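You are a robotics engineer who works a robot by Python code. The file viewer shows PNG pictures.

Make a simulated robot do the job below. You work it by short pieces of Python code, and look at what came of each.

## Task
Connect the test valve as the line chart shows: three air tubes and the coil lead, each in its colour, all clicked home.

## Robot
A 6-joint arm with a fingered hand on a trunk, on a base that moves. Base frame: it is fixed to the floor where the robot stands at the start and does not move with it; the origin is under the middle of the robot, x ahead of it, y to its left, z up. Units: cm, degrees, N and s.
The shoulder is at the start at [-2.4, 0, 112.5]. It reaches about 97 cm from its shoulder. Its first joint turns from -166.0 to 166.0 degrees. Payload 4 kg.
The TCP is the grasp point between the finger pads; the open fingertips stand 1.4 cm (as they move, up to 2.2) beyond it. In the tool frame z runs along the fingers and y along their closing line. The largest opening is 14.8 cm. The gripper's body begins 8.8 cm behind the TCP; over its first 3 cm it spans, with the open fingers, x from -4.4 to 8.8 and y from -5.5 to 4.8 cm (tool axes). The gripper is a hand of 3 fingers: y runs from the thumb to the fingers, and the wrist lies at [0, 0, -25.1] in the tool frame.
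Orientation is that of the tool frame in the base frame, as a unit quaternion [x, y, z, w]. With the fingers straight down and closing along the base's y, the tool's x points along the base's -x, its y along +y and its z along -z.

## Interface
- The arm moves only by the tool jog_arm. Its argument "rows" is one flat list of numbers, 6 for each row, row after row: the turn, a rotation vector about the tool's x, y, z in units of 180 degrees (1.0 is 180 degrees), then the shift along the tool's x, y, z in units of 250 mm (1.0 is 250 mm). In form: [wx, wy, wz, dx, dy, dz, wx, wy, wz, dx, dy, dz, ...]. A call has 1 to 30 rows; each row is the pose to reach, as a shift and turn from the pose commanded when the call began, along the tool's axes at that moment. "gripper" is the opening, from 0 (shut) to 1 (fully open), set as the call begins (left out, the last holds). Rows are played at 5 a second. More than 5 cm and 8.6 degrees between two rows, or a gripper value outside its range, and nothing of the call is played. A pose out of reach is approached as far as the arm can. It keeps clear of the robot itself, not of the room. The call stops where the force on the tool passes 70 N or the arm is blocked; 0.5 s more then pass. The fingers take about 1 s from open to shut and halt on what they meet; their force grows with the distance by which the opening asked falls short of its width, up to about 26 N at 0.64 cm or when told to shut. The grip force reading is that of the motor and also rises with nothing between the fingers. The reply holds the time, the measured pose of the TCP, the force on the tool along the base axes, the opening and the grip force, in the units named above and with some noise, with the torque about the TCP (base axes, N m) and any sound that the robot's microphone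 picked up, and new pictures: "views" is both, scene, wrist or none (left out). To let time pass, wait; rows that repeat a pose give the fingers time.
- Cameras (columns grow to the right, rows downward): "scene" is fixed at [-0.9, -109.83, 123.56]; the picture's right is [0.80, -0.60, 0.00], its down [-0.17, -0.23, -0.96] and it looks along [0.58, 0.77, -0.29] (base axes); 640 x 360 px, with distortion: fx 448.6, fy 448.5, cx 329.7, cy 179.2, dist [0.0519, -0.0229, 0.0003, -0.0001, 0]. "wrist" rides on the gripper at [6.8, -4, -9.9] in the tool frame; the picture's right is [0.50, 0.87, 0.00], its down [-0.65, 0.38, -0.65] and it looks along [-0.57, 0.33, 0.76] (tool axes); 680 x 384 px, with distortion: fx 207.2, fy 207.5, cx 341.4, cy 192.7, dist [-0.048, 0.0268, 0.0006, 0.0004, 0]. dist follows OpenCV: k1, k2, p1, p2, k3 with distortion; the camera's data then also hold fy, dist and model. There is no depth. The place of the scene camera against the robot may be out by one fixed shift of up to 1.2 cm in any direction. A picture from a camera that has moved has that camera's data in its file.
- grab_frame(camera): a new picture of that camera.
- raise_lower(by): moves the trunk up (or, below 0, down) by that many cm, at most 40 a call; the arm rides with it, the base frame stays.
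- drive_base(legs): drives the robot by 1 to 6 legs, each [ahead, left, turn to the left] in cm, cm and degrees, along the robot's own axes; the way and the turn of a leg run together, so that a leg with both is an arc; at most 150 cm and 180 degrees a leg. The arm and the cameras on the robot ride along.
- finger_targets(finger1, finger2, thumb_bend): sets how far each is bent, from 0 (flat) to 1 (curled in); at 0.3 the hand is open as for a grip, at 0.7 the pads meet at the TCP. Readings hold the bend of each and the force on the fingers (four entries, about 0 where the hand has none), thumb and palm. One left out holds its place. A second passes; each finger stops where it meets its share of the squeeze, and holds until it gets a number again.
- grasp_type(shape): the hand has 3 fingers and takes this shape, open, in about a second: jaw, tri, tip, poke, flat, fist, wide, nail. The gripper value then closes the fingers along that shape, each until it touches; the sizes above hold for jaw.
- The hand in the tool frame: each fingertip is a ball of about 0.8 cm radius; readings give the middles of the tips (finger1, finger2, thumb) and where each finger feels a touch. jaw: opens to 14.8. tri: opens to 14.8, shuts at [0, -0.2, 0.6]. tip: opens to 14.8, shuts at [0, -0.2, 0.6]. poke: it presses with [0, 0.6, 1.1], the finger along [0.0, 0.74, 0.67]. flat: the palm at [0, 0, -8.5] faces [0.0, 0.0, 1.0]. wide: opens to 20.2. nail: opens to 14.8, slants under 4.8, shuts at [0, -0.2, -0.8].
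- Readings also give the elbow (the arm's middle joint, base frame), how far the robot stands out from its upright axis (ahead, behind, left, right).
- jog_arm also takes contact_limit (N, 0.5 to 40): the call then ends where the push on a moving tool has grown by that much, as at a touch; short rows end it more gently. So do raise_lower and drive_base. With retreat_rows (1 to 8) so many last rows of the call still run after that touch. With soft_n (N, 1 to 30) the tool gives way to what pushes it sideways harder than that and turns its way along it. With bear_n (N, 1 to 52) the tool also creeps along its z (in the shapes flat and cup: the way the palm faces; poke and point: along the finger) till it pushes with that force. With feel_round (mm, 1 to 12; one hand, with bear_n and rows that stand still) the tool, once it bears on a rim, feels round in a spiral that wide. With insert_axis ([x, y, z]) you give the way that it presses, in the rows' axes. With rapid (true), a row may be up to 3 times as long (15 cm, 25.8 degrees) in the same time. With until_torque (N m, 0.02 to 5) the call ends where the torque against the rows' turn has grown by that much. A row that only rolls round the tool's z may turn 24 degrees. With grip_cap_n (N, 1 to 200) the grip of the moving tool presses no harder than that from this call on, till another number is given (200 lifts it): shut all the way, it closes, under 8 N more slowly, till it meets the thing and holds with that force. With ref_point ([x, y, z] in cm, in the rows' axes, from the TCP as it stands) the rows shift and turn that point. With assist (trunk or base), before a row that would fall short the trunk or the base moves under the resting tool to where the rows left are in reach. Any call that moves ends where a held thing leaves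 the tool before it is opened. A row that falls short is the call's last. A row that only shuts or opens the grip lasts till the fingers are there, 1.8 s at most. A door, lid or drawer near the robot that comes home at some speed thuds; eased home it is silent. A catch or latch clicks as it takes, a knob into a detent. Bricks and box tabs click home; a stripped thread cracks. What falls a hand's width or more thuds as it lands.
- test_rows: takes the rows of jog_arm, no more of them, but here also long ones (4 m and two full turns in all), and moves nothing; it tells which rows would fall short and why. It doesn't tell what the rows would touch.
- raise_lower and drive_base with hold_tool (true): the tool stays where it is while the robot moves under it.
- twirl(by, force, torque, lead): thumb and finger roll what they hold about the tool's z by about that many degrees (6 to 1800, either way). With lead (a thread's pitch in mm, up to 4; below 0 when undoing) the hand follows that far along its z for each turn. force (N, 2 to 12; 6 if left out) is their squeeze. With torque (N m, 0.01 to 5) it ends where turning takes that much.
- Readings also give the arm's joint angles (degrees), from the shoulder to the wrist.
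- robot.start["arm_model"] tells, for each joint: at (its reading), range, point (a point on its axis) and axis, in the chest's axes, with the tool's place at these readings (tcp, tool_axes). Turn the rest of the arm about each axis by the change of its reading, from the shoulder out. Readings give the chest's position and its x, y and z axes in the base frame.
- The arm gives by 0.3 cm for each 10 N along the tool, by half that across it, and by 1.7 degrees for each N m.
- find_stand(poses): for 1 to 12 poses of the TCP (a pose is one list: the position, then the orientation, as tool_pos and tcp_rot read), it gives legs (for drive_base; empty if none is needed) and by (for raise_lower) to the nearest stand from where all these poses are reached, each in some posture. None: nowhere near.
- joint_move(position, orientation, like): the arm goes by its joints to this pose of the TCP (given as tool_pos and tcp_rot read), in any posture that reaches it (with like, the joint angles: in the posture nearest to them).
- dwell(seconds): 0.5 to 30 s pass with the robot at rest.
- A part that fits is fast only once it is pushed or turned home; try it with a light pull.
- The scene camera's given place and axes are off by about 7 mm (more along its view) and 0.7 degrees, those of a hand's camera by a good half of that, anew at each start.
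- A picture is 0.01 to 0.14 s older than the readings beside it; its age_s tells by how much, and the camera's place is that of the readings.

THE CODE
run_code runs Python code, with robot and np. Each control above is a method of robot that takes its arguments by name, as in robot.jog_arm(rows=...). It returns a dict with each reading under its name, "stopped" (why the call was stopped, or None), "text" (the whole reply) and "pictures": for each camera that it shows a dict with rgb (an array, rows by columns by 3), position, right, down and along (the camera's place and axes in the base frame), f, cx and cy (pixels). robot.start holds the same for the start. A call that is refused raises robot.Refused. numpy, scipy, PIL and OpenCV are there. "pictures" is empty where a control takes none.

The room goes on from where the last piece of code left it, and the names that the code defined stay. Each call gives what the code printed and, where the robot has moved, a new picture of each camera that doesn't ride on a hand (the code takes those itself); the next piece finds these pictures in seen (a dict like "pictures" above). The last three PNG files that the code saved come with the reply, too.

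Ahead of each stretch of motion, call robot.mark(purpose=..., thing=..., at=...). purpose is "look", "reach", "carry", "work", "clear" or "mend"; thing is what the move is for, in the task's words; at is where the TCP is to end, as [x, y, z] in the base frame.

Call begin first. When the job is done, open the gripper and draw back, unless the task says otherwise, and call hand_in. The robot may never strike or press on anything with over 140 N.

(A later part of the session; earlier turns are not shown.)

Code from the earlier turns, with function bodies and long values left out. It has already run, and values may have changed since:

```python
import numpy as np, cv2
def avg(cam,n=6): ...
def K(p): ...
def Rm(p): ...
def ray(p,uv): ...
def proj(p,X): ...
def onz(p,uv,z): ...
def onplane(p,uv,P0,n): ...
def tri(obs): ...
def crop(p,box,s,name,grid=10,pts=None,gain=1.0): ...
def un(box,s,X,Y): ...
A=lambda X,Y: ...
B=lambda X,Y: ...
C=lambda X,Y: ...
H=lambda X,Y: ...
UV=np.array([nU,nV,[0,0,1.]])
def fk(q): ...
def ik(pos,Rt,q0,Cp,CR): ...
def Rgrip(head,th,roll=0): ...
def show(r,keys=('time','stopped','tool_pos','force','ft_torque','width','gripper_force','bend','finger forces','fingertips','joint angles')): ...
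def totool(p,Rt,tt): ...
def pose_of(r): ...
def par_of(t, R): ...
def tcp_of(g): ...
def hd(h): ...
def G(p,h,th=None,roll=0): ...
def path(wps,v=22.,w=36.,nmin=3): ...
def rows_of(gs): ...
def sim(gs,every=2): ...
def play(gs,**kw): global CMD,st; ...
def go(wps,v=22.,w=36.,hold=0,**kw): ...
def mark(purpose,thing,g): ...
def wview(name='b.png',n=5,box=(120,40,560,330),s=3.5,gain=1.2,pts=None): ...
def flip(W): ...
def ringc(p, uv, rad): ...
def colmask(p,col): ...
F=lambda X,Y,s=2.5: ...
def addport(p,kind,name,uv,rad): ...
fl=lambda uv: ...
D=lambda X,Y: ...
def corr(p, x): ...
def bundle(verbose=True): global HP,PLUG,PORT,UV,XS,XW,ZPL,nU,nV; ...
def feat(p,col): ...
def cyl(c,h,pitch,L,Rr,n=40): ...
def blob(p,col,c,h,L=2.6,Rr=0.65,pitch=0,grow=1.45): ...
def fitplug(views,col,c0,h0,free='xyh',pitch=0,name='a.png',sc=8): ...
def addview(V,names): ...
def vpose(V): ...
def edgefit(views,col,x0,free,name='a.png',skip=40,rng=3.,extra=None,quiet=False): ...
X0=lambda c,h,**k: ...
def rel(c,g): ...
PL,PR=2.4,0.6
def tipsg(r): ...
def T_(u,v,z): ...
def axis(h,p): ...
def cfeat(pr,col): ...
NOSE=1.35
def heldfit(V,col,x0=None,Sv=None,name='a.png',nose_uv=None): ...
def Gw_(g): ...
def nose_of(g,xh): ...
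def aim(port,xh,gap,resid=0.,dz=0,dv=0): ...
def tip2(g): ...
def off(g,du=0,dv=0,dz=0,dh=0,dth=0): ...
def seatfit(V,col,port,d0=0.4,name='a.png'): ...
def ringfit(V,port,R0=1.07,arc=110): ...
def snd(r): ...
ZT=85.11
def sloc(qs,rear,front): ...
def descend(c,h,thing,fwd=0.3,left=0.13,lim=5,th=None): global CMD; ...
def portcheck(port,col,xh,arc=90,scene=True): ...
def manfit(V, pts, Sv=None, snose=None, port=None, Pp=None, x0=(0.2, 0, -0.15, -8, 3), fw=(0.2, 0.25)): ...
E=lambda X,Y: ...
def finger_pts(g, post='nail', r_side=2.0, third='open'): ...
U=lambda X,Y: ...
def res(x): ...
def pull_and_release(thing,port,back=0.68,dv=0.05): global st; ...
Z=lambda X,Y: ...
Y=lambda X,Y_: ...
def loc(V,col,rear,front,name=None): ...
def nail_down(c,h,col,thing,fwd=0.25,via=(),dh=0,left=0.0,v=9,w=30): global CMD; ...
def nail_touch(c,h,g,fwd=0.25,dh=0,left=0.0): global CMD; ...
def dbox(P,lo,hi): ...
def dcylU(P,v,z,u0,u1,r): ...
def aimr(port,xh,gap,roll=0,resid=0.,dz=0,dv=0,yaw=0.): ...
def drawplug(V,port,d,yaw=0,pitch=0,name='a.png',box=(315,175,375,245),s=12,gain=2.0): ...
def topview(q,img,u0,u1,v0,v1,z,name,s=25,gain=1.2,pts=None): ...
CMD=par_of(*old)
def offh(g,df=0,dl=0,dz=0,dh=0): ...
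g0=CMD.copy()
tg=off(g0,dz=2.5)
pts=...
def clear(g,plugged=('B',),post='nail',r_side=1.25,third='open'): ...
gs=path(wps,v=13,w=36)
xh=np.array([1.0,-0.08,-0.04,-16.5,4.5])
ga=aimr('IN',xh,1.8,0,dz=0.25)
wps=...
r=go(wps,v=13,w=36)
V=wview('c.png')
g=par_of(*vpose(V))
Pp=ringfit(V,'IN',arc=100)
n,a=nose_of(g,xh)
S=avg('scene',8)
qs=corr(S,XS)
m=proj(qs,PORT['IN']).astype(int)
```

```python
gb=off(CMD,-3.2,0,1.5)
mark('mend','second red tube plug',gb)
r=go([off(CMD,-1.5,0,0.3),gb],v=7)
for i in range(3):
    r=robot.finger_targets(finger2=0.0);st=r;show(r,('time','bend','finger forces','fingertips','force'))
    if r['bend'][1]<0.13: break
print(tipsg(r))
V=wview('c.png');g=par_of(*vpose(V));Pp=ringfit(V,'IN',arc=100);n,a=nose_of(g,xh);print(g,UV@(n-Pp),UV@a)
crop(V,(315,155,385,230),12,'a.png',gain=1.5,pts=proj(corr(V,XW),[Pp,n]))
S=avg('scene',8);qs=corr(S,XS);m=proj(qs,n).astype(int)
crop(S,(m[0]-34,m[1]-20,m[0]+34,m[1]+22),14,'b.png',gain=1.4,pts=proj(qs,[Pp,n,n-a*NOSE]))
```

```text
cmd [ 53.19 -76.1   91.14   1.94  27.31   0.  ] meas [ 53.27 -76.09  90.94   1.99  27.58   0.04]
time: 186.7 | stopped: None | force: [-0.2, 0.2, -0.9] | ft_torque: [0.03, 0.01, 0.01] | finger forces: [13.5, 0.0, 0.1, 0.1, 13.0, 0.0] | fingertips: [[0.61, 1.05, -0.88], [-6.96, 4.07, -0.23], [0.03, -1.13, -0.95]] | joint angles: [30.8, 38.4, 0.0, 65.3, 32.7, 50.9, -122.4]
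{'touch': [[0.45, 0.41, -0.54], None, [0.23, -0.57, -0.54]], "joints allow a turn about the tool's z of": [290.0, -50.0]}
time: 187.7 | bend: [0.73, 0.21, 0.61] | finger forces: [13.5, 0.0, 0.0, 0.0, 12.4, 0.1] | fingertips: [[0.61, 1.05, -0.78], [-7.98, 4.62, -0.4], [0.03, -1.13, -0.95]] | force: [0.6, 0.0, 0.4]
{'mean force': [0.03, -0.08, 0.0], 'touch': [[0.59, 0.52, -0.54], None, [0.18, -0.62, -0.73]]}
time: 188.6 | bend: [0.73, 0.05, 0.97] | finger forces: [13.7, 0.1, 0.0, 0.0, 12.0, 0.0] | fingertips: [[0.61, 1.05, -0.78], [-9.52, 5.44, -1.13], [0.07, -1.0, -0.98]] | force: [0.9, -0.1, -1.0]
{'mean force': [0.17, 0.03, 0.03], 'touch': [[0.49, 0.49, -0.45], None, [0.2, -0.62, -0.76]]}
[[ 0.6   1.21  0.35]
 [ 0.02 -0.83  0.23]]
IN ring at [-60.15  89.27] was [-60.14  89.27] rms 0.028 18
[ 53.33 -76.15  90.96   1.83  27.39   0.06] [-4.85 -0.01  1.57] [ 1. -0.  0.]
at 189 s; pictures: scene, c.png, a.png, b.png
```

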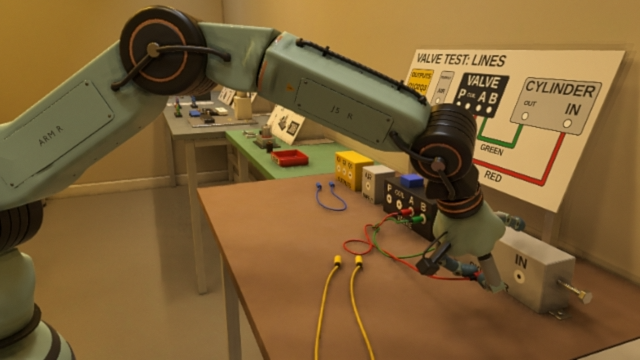

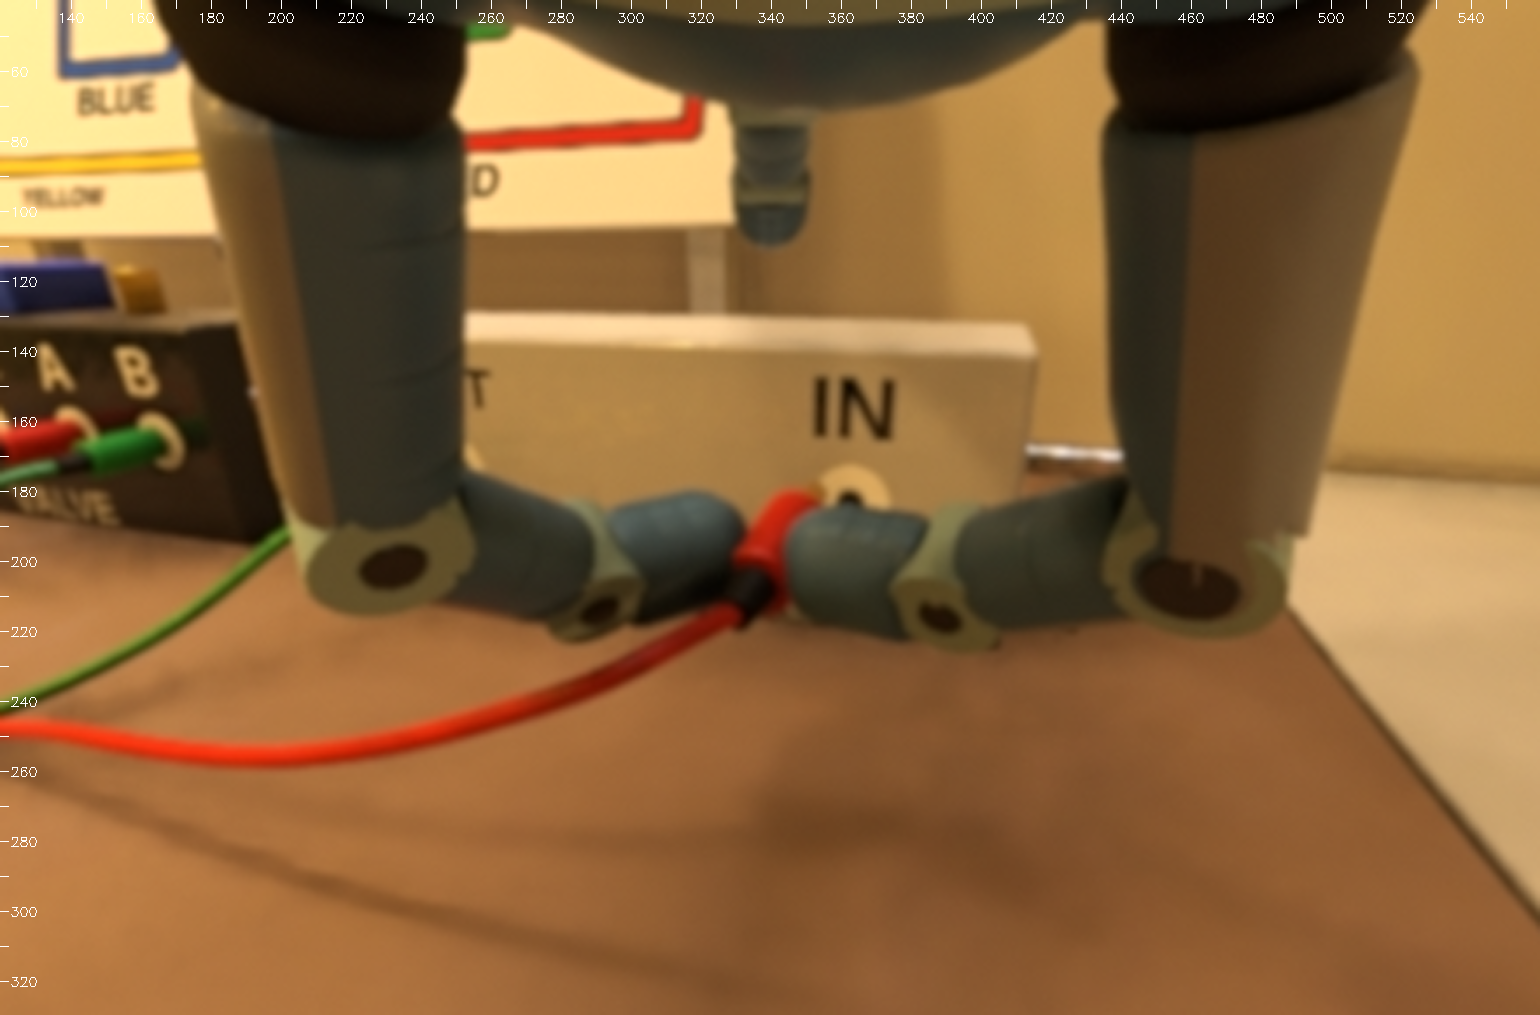

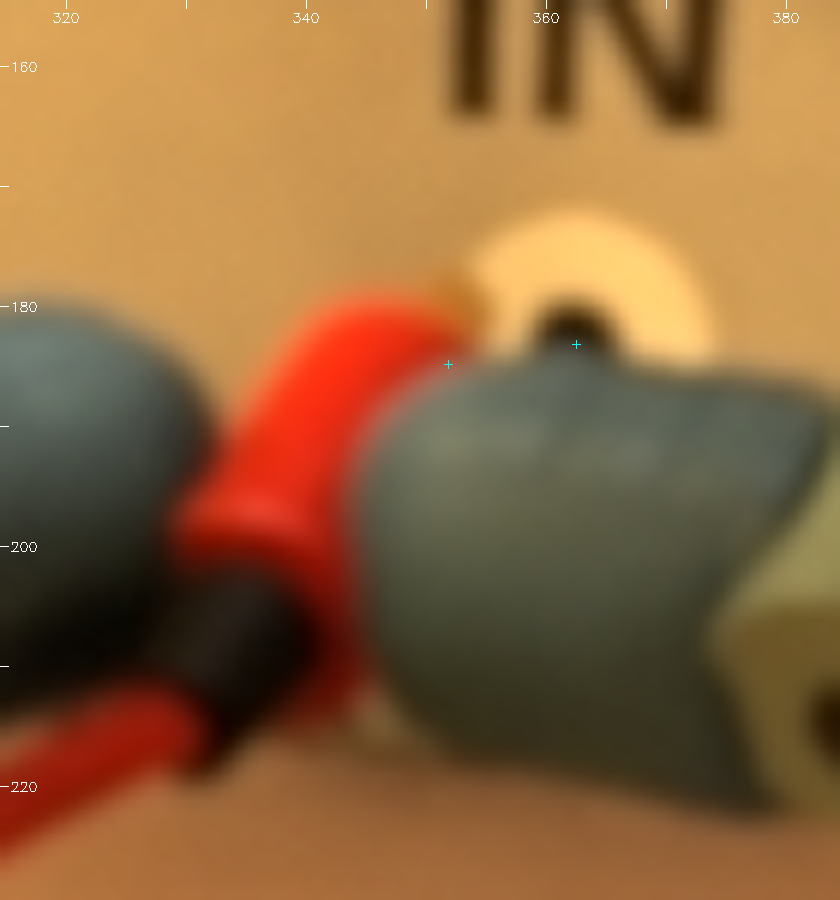

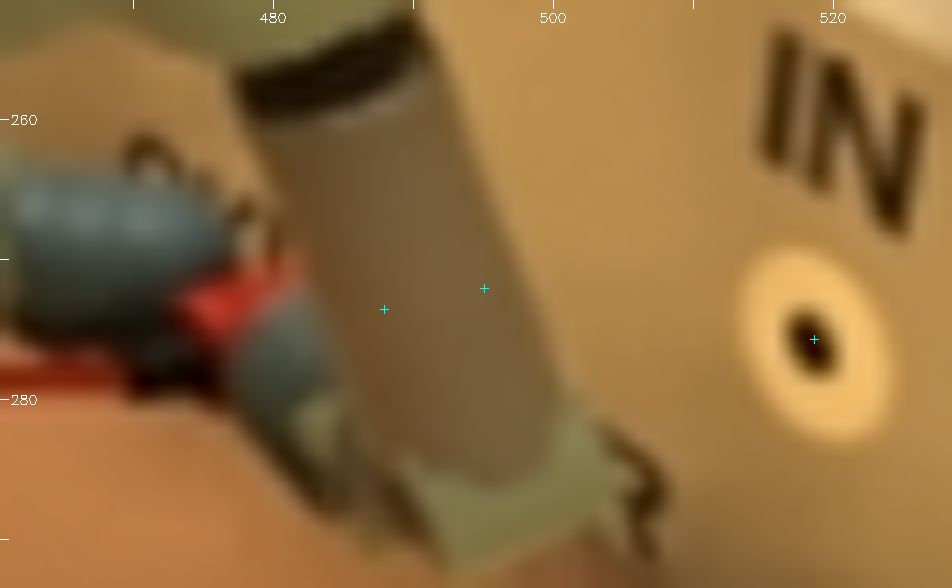

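```python
q=corr(V,XW);g=par_of(*vpose(V));Gw=Gw_(g)
qs=corr(S,XS)
def geo(x,g):
    Gw=Gw_(g);c=g[:3]+Gw@x[:3];a=Gw@axis(x[3],x[4]);l=np.cross([0,0,1.],a);l/=np.linalg.norm(l);return c,a,l,np.cross(a,l)
def drawheld(V,x,name='a.png',box=(315,165,375,230),s=13,gain=1.6,extra=[]):
    q=corr(V,XW);g=par_of(*vpose(V));c,a,l,w=geo(x,g);ph=np.linspace(0,2*np.pi,13)[:-1];C=np.outer(np.sin(ph),l)+np.outer(np.cos(ph),w)
    crop(V,box,s,name,gain=gain,pts=proj(q,np.vstack([c+1.2*a+PR*C,c-1.2*a+PR*C,c+(1.2+NOSE-0.15)*a+0.27*C[::2],c-2.05*a]+list(extra))))
for fw in (0.7,0.9,1.1):
    x,e=manfit(V,[np.array([335.6,197.6]),np.array([346.3,178.7]),np.array([352.2,177.0])],Pp=Pp,x0=(fw,0,0.1,-17,10),fw=(fw,0.03))
    c,a,l,w=geo(x,g);t,R=vpose(V)
    for k in (0,2):
        p=t+R@np.array(st['fingertips'][k])-c;print('   tip',k,np.round([p@a,p@l,p@w],2))
    print('   scene rear top, relief end',proj(qs,[c-1.2*a+0.6*w,c-2.05*a]))
xh,e=manfit(V,[np.array([335.6,197.6]),np.array([346.3,178.7]),np.array([352.2,177.0])],Pp=Pp,x0=(0.9,0,0.1,-17,10),fw=(0.9,0.1))
drawheld(V,xh)
```

```text
in hand [  0.7   -0.03   0.21 -18.03  10.75] res [-0.4 -0.2  1.4  0.8 -1.  -0.6 -0. ] nose-port [-5.15 -0.1   2.12]
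   tip 0 [-0.44  1.16  0.2 ]
   tip 2 [-0.39 -0.97  0.11]
   scene rear top, relief end [[473.56 272.36]
 [468.77 277.43]]
in hand [  0.9   -0.03   0.15 -18.32  11.16] res [-0.4 -0.2  1.3  0.9 -1.  -0.6 -0. ] nose-port [-4.97 -0.06  2.07]
   tip 0 [-0.62  1.1   0.3 ]
   tip 2 [-0.56 -1.03  0.21]
   scene rear top, relief end [[474.25 272.48]
 [469.49 277.56]]
in hand [  1.1   -0.04   0.09 -18.62  11.56] res [-0.4 -0.3  1.3  0.9 -0.9 -0.7 -0. ] nose-port [-4.78 -0.02  2.01]
   tip 0 [-0.8   1.04  0.41]
   tip 2 [-0.72 -1.09  0.31]
   scene rear top, relief end [[474.95 272.61]
 [470.2  277.69]]
in hand [  0.9   -0.03   0.15 -18.32  11.15] res [-0.4 -0.2  1.3  0.9 -1.  -0.6 -0. ] nose-port [-4.97 -0.06  2.07]
at 189 s; pictures: a.png
```

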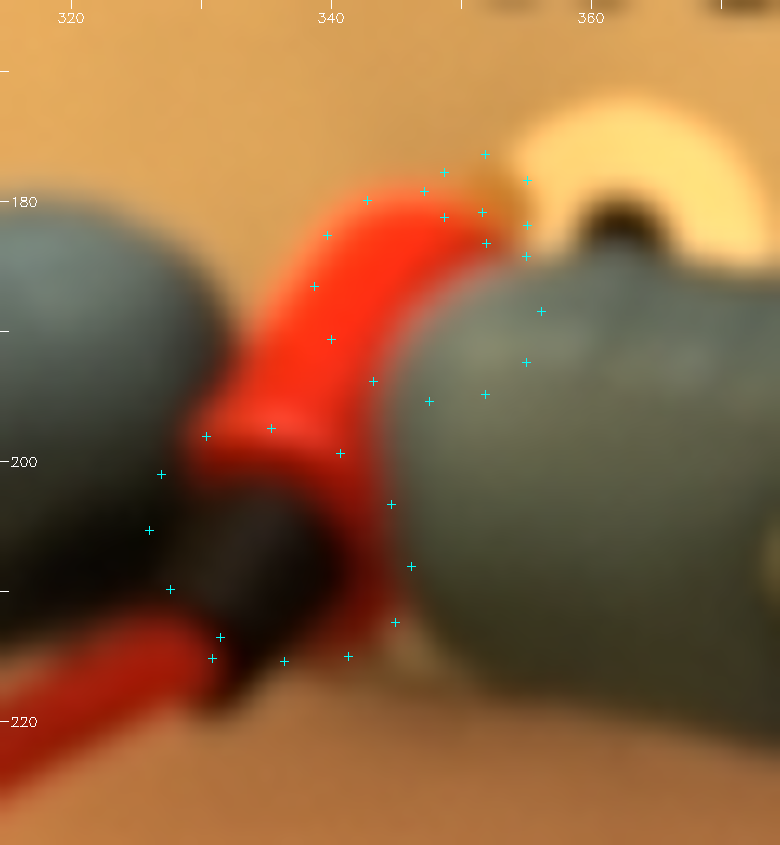

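```python
xh=np.array([0.95,-0.03,0.13,-18.3,10.4]);PORT['IN']=T_(79.08,-60.15,89.27)
def f2z(g):
    t,R=tcp_of(g);return (UV@(t+R@np.array(st['fingertips'][1]))).round(2)
for res_ in (0,2,3,4):
    for gap in (2.5,0.4,-1.35):
        g_=aimr('IN',xh,gap,0,resid=res_);print(res_,gap,g_[3:].round(1),f2z(g_),clear(g_,()))
```

```text
0 2.5 [ 3.5 21.1  0. ] [ 83.37 -57.14  93.82] {'f2-box': -0.02}
0 0.4 [ 3.5 21.1  0. ] [ 85.47 -57.14  93.82] {'f2-box': 0.12}
0 -1.35 [ 3.5 21.1  0. ] [ 87.22 -57.14  93.82] {'f2-box': 0.8}
2 2.5 [ 3.5 23.2  0. ] [ 83.2  -57.19  94.09] {'f2-box': 0.25}
2 0.4 [ 3.5 23.2  0. ] [ 85.3  -57.19  94.09] {'f2-box': 0.3}
2 -1.35 [ 3.5 23.2  0. ] [ 87.05 -57.19  94.09] {}
3 2.5 [ 3.5 24.2  0. ] [ 83.12 -57.22  94.22] {'f2-box': 0.39}
3 0.4 [ 3.5 24.2  0. ] [ 85.22 -57.22  94.22] {'f2-box': 0.41}
3 -1.35 [ 3.5 24.2  0. ] [ 86.97 -57.22  94.22] {}
4 2.5 [ 3.5 25.3  0. ] [ 83.03 -57.24  94.35] {'f2-box': 0.52}
4 0.4 [ 3.5 25.3  0. ] [ 85.13 -57.24  94.35] {'f2-box': 0.52}
4 -1.35 [ 3.5 25.3  0. ] [ 86.88 -57.24  94.35] {}
at 189 s; pictures: none, as the robot has not moved
```

```python
CMD[:3]=CMD[:3]
g1=aimr('IN',xh,0.45,0,resid=3.5,dz=0.2)
gm=aimr('IN',xh,2.0,0,resid=5,dz=0.8)
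mark('carry','second red tube plug',g1)
r=go([gm,g1],v=4.5,w=15);print(tipsg(r))
V=wview('c.png');g=par_of(*vpose(V));Pp=ringfit(V,'IN',arc=70);n,a=nose_of(g,xh);print(g,UV@(n-Pp),UV@a)
drawheld(V,xh,extra=[Pp])
crop(V,(330,165,375,200),20,'b.png',gain=1.5)
```

```text
cmd [ 57.63 -77.32  89.31   3.51  24.74   0.  ] meas [ 57.68 -77.29  89.01   3.21  25.03  -0.12]
time: 190.8 | stopped: None | force: [-0.2, 0.7, 0.0] | ft_torque: [0.01, 0.01, -0.01] | finger forces: [13.5, 0.1, 0.0, 0.0, 11.9, 0.1] | fingertips: [[0.61, 1.05, -0.78], [-9.57, 5.52, -1.25], [0.07, -1.0, -0.98]] | joint angles: [28.2, 49.4, 0.0, 45.8, 26.4, 58.8, -114.6]
{'touch': [[0.52, 0.45, -0.52], None, [0.19, -0.62, -0.74]], "joints allow a turn about the tool's z of": [280.0, -50.0]}
[[ 0.6   1.21  0.35]
 [ 0.02 -0.83  0.23]]
IN ring at [-60.23  89.24] was [-60.15  89.27] rms 0.011 23
[ 57.81 -77.31  89.03   3.39  24.94  -0.01] [-0.27  0.14 -0.04] [ 1.   -0.    0.06]
at 191 s; pictures: scene, c.png, a.png, b.png
```

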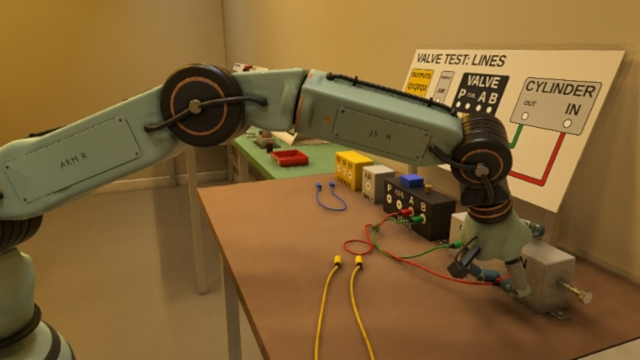

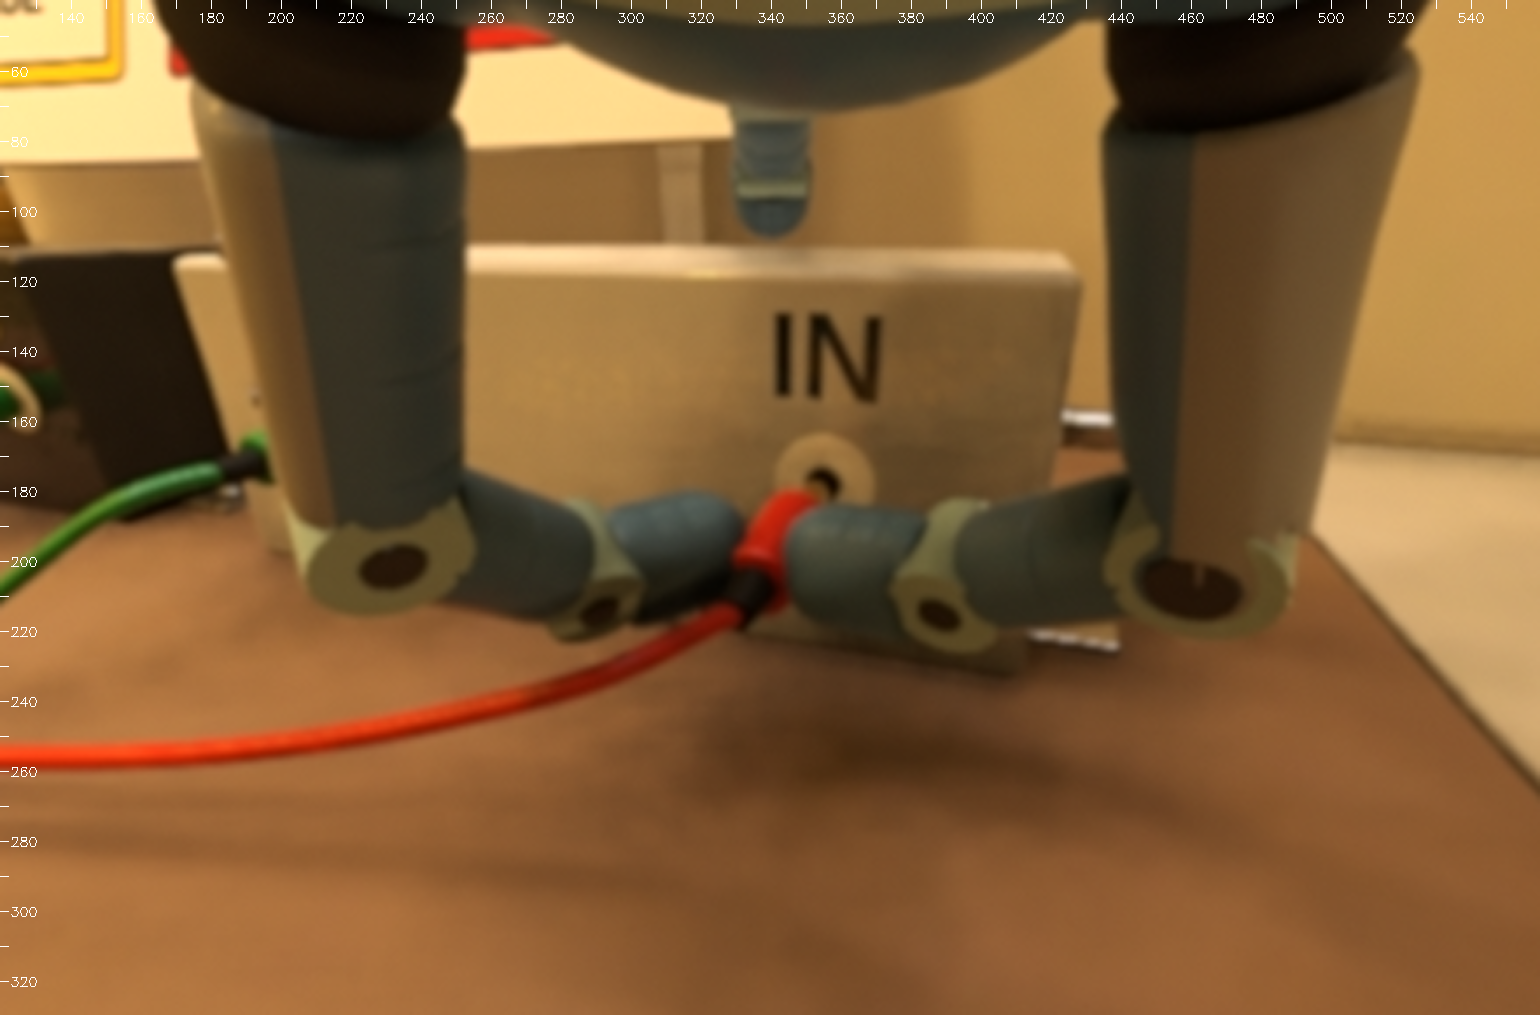

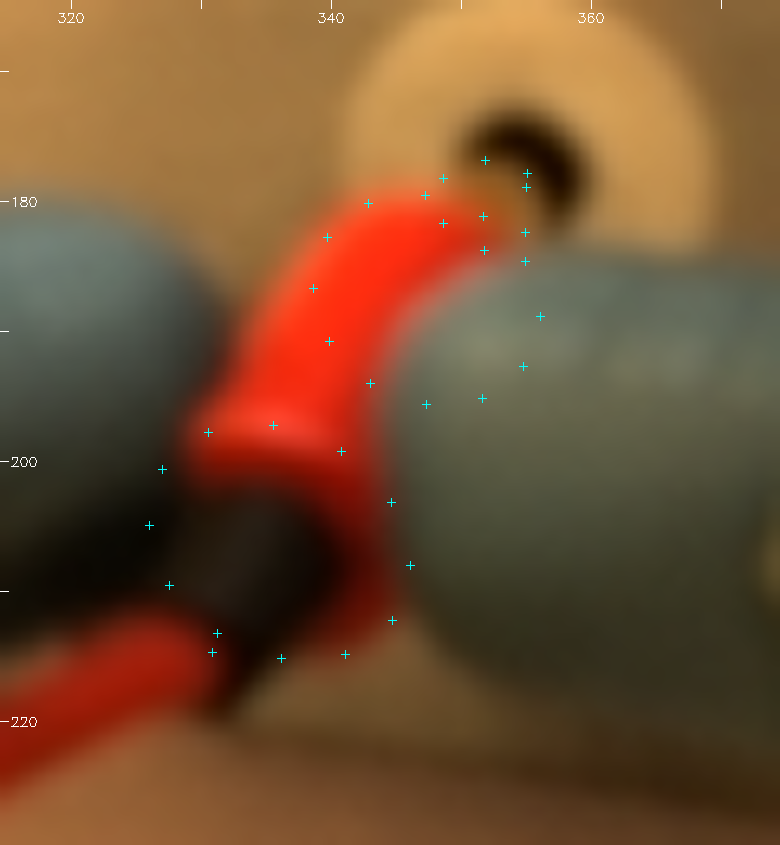

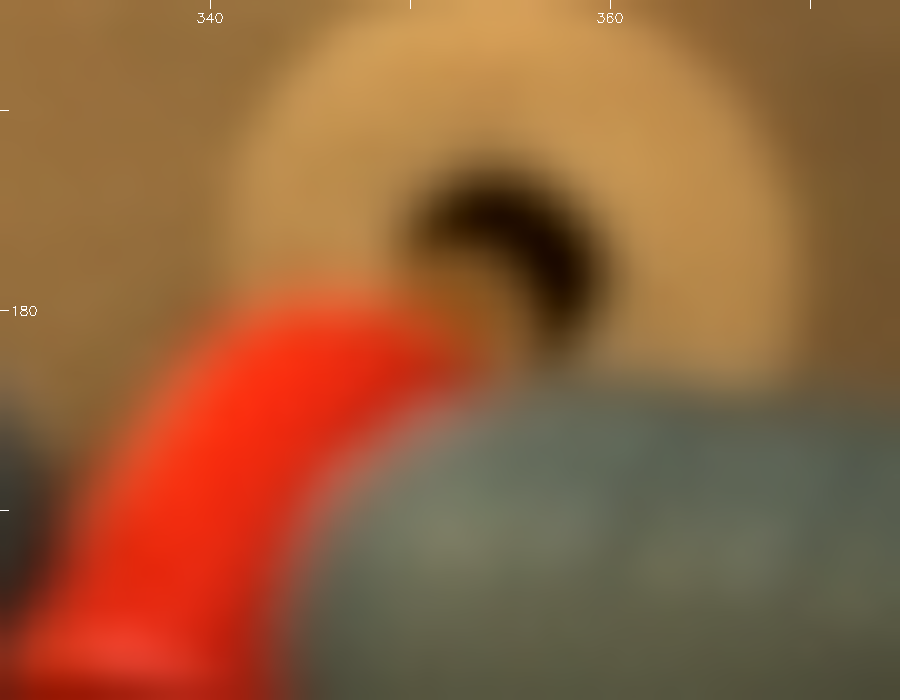

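```python
g0=CMD.copy()
seq=[(0.12,-0.05,0.06,0),(0.35,-0.06,0.07,0),(0.6,-0.06,0.1,0),(0.85,-0.05,0.17,-1.5),(1.1,-0.03,0.23,-3.5),(1.35,0,0.26,-6),(1.6,0.03,0.27,-8.5),(1.85,0.05,0.27,-11),(2.1,0.06,0.27,-12.5),(2.3,0.06,0.27,-13)]
gs=[off(g0,*s) for s in seq]
mark('work','red tube plug into cylinder port IN',gs[-1])
r=play(gs,contact_limit=16);print(snd(r),'F uvz',UV@np.array(r['force']));print(tipsg(r))
V=wview('c.png');g=par_of(*vpose(V));Pp=ringfit(V,'IN',arc=60);PORT['IN']=Pp;print(g,UV@(g[:3]-Pp))
c,a=seatfit(V,'red','IN',0.3,name='b.png')
```

```text
cmd [ 59.87 -77.84  89.58  -9.49  24.74   0.  ] meas [ 59.5  -77.83  89.45  -9.29  24.7    0.3 ]
time: 193.2 | stopped: None | force: [-13.2, 6.3, 1.1] | ft_torque: [-0.02, 0.01, 0.03] | finger forces: [15.3, 0.1, 0.1, 0.1, 11.5, 0.0] | fingertips: [[1.15, 0.68, -0.63], [-9.57, 5.52, -1.25], [-0.02, -1.08, -0.88]] | joint angles: [26.2, 51.3, 0.0, 41.0, 20.1, 57.4, -97.0]
{'touch': [[0.97, 0.18, -0.49], None, [0.36, -0.71, -0.42]], "joints allow a turn about the tool's z of": [260.0, -70.0]}
[] F uvz [-14.36   2.79   1.1 ]
[[ 0.13  1.16 -0.12]
 [ 0.11 -0.95  0.16]]
IN ring at [-60.15  89.37] was [-60.15  89.27] rms 0.01 23
[ 59.52 -77.8   89.59  -9.32  24.63   0.26] [-1.97 -0.25  0.22]
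front-port [-0.38 -0.02 -0.03] yaw,pitch 2.7 3.4
at 193 s; pictures: scene, c.png, b.png
```

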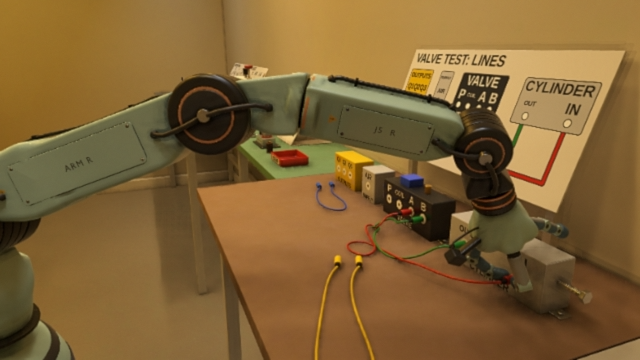

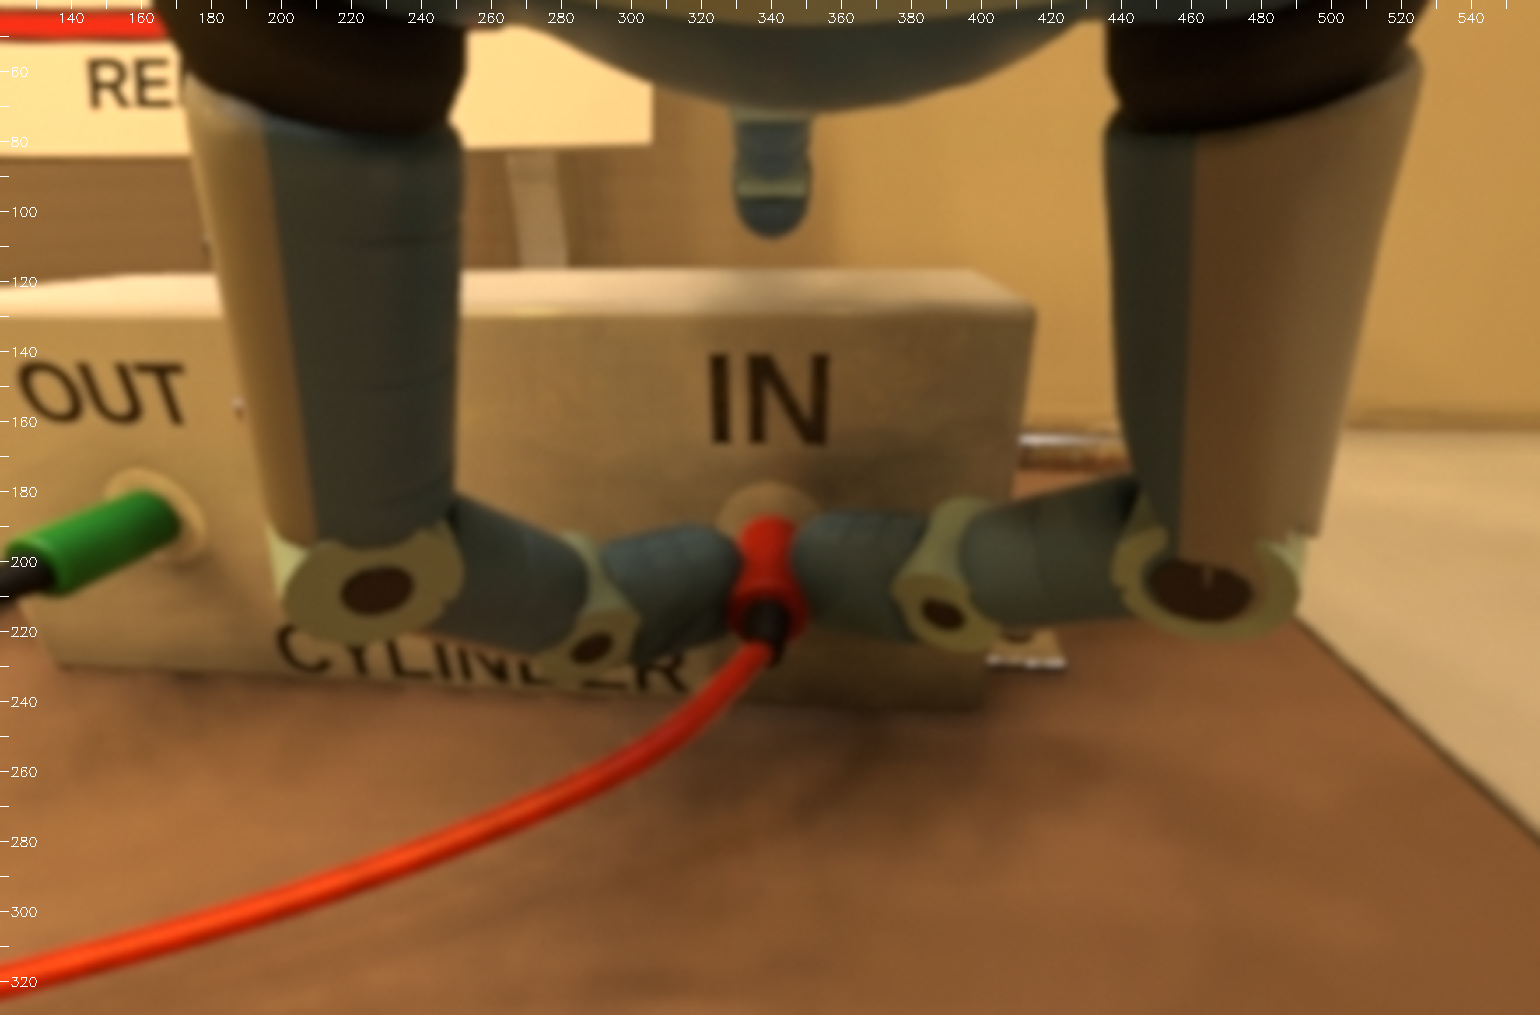

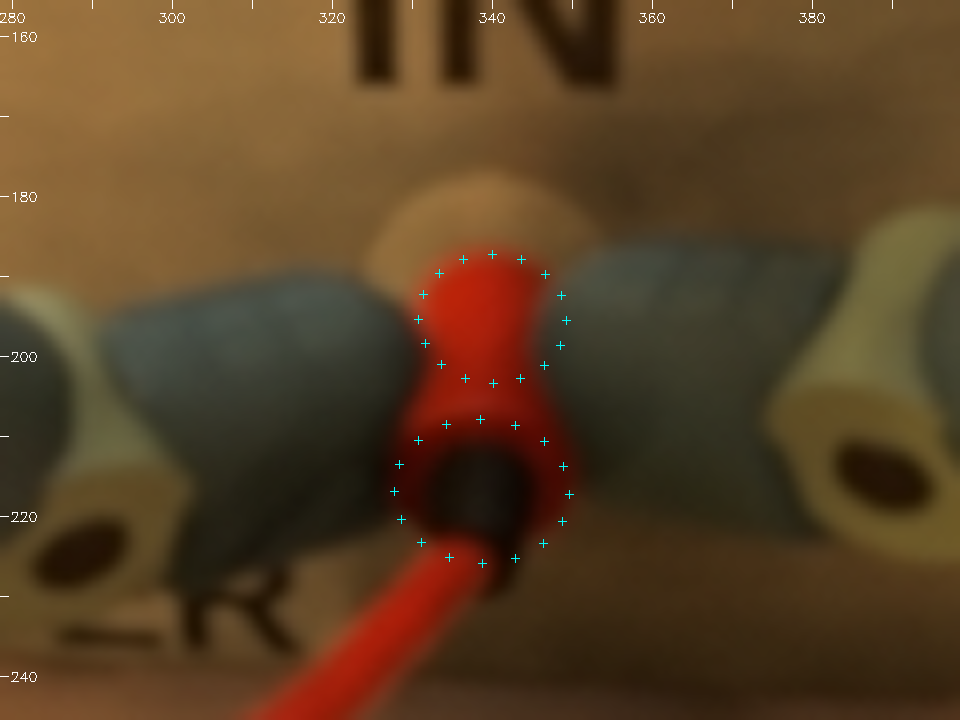

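```python
g0=CMD.copy()
seq=[(0.15,0.08,0.06,-1),(0.33,0.14,0.1,-2),(0.5,0.16,0.12,-3),(0.65,0.16,0.12,-3)]
gs=[off(g0,*s) for s in seq]
r=play(gs,contact_limit=9);print(snd(r),'F uvz',UV@np.array(r['force']));print(tipsg(r))
V=wview('c.png');g=par_of(*vpose(V));Pp=ringfit(V,'IN',arc=60);PORT['IN']=Pp;print(g,UV@(g[:3]-Pp))
c,a=seatfit(V,'red','IN',0.1,name='b.png')
```

```text
cmd [ 60.54 -77.85  89.7  -12.49  24.74   0.  ] meas [ 60.34 -77.9   89.47 -12.35  24.66   0.03]
time: 194.4 | stopped: None | force: [-10.1, 4.1, 1.1] | ft_torque: [0.01, 0.0, -0.03] | finger forces: [13.6, 0.1, 0.0, 0.1, 12.6, 0.2] | fingertips: [[1.32, 0.71, -0.68], [-9.57, 5.52, -1.25], [-0.02, -1.08, -0.88]] | joint angles: [25.3, 52.8, 0.0, 37.6, 17.9, 58.1, -92.0]
{'touch': [[1.15, 0.11, -0.41], None, [0.45, -0.78, -0.4]], "joints allow a turn about the tool's z of": [260.0, -80.0], 'heard': 'snap'}
['heard: snap'] F uvz [-10.81   1.44   1.1 ]
[[-0.01  1.27 -0.15]
 [ 0.11 -0.95  0.16]]
IN ring at [-60.22  89.36] was [-60.15  89.37] rms 0.046 22
[ 60.46 -77.98  89.6  -12.24  24.45   0.13] [-1.01 -0.12  0.24]
front-port [-0.18 -0.   -0.01] yaw,pitch 0.5 1.3
at 194 s; pictures: scene, c.png, b.png
```

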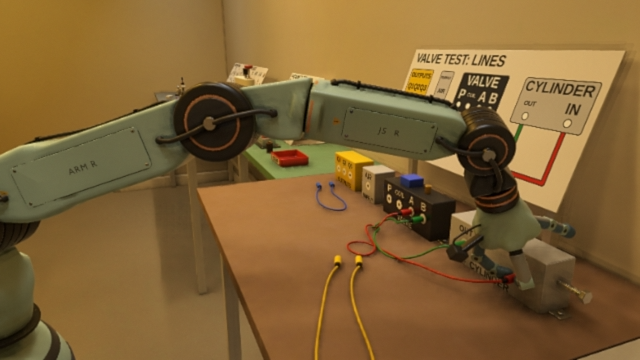

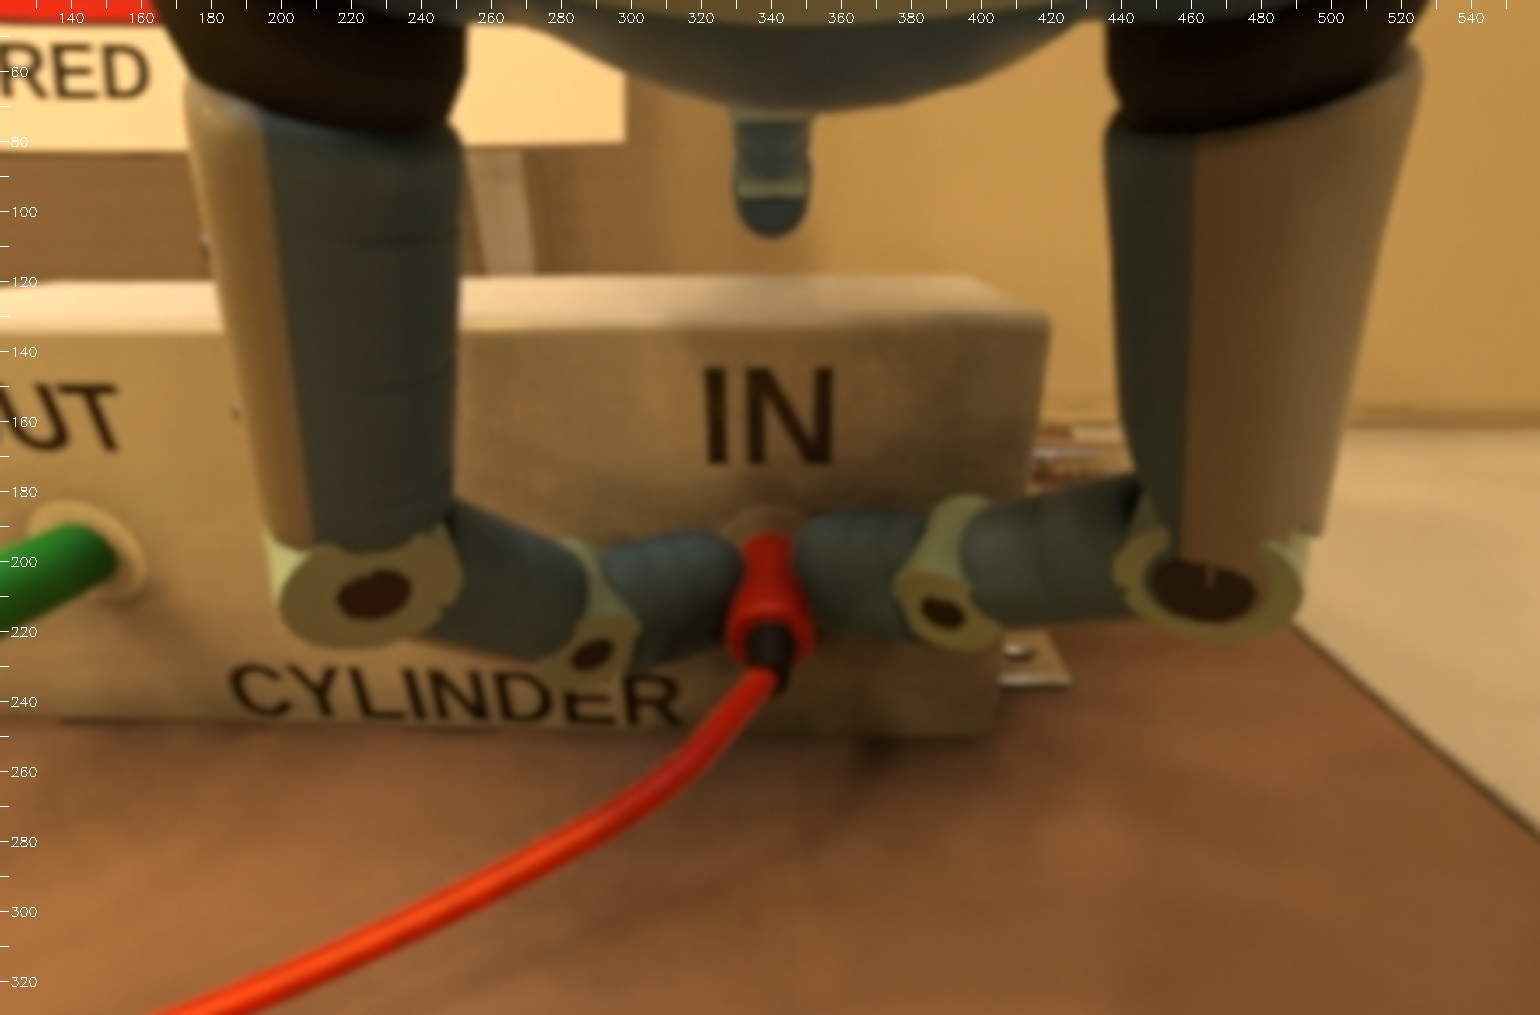

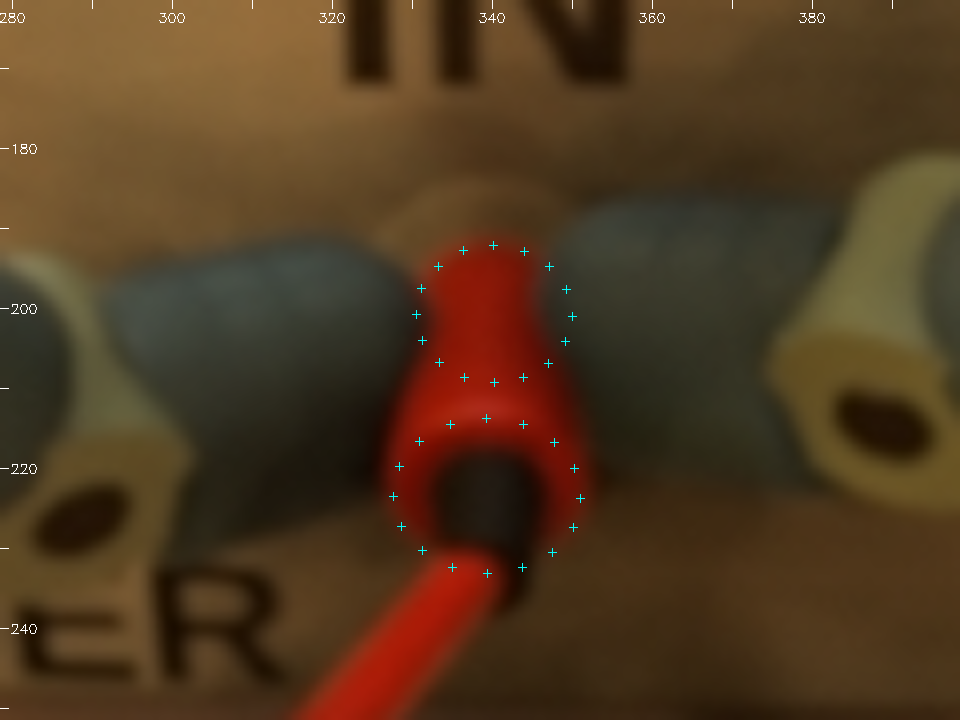

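```python
g0=CMD.copy();gs=[off(g0,-0.62*f,0,-0.05*f) for f in (0.35,0.65,0.85,1,1)]
mark('work','red tube plug in cylinder port IN, light pull',gs[-1]);r=play(gs);print(snd(r),'pull F uvz',UV@np.array(r['force']),r['bend'])
mark('clear','red tube plug in cylinder port IN',off(g0,-6,0,4))
r=robot.finger_targets(finger1=0.62,thumb_bend=0.64);st=r;show(r,('time','bend','finger forces','fingertips','force'))
V=wview('c.png');g=par_of(*vpose(V));Pp=ringfit(V,'IN',arc=90);PORT['IN']=Pp;print(g,UV@(g[:3]-Pp))
c,a=seatfit(V,'red','IN',0.0,name='b.png')
S=avg('scene',10);crop(S,(290,140,480,360),5,'s.png',gain=1.2)
```

```text
cmd [ 59.94 -77.69  89.65 -12.49  24.74   0.  ] meas [ 60.14 -77.89  89.34 -12.13  24.92   0.06]
time: 195.5 | stopped: None | force: [3.8, -1.5, 0.8] | ft_torque: [0.0, 0.04, 0.06] | finger forces: [12.7, 0.1, 0.0, 0.1, 13.9, 0.1] | fingertips: [[1.14, 1.01, -0.73], [-9.57, 5.52, -1.25], [-0.02, -1.08, -0.88]] | joint angles: [25.4, 51.3, 0.0, 40.8, 18.4, 56.3, -92.9]
{'touch': [[0.94, 0.33, -0.52], None, [0.31, -0.67, -0.51]], "joints allow a turn about the tool's z of": [260.0, -80.0]}
[] pull F uvz [ 4.05 -0.5   0.8 ] [0.72, 0.04, 0.96]
time: 196.8 | bend: [0.7, 0.0, 0.64] | finger forces: [1.7, 0.0, 0.0, 0.0, 0.0, 0.1] | fingertips: [[1.18, 0.74, -0.16], [-9.74, 5.6, -1.36], [-0.04, -2.14, 0.65]] | force: [0.1, 2.1, 0.2]
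{'mean force': [0.49, -0.07, 0.45], 'touch': [[0.76, 0.28, -0.21], None, None]}
IN ring at [-60.26  89.3 ] was [-60.22  89.36] rms 0.015 23
[ 60.08 -77.75  89.43 -12.2   24.66   0.13] [-1.44  0.04  0.13]
front-port [-0.25  0.01  0.03] yaw,pitch -0.1 0.4
at 197 s; pictures: scene, c.png, b.png, s.png
```

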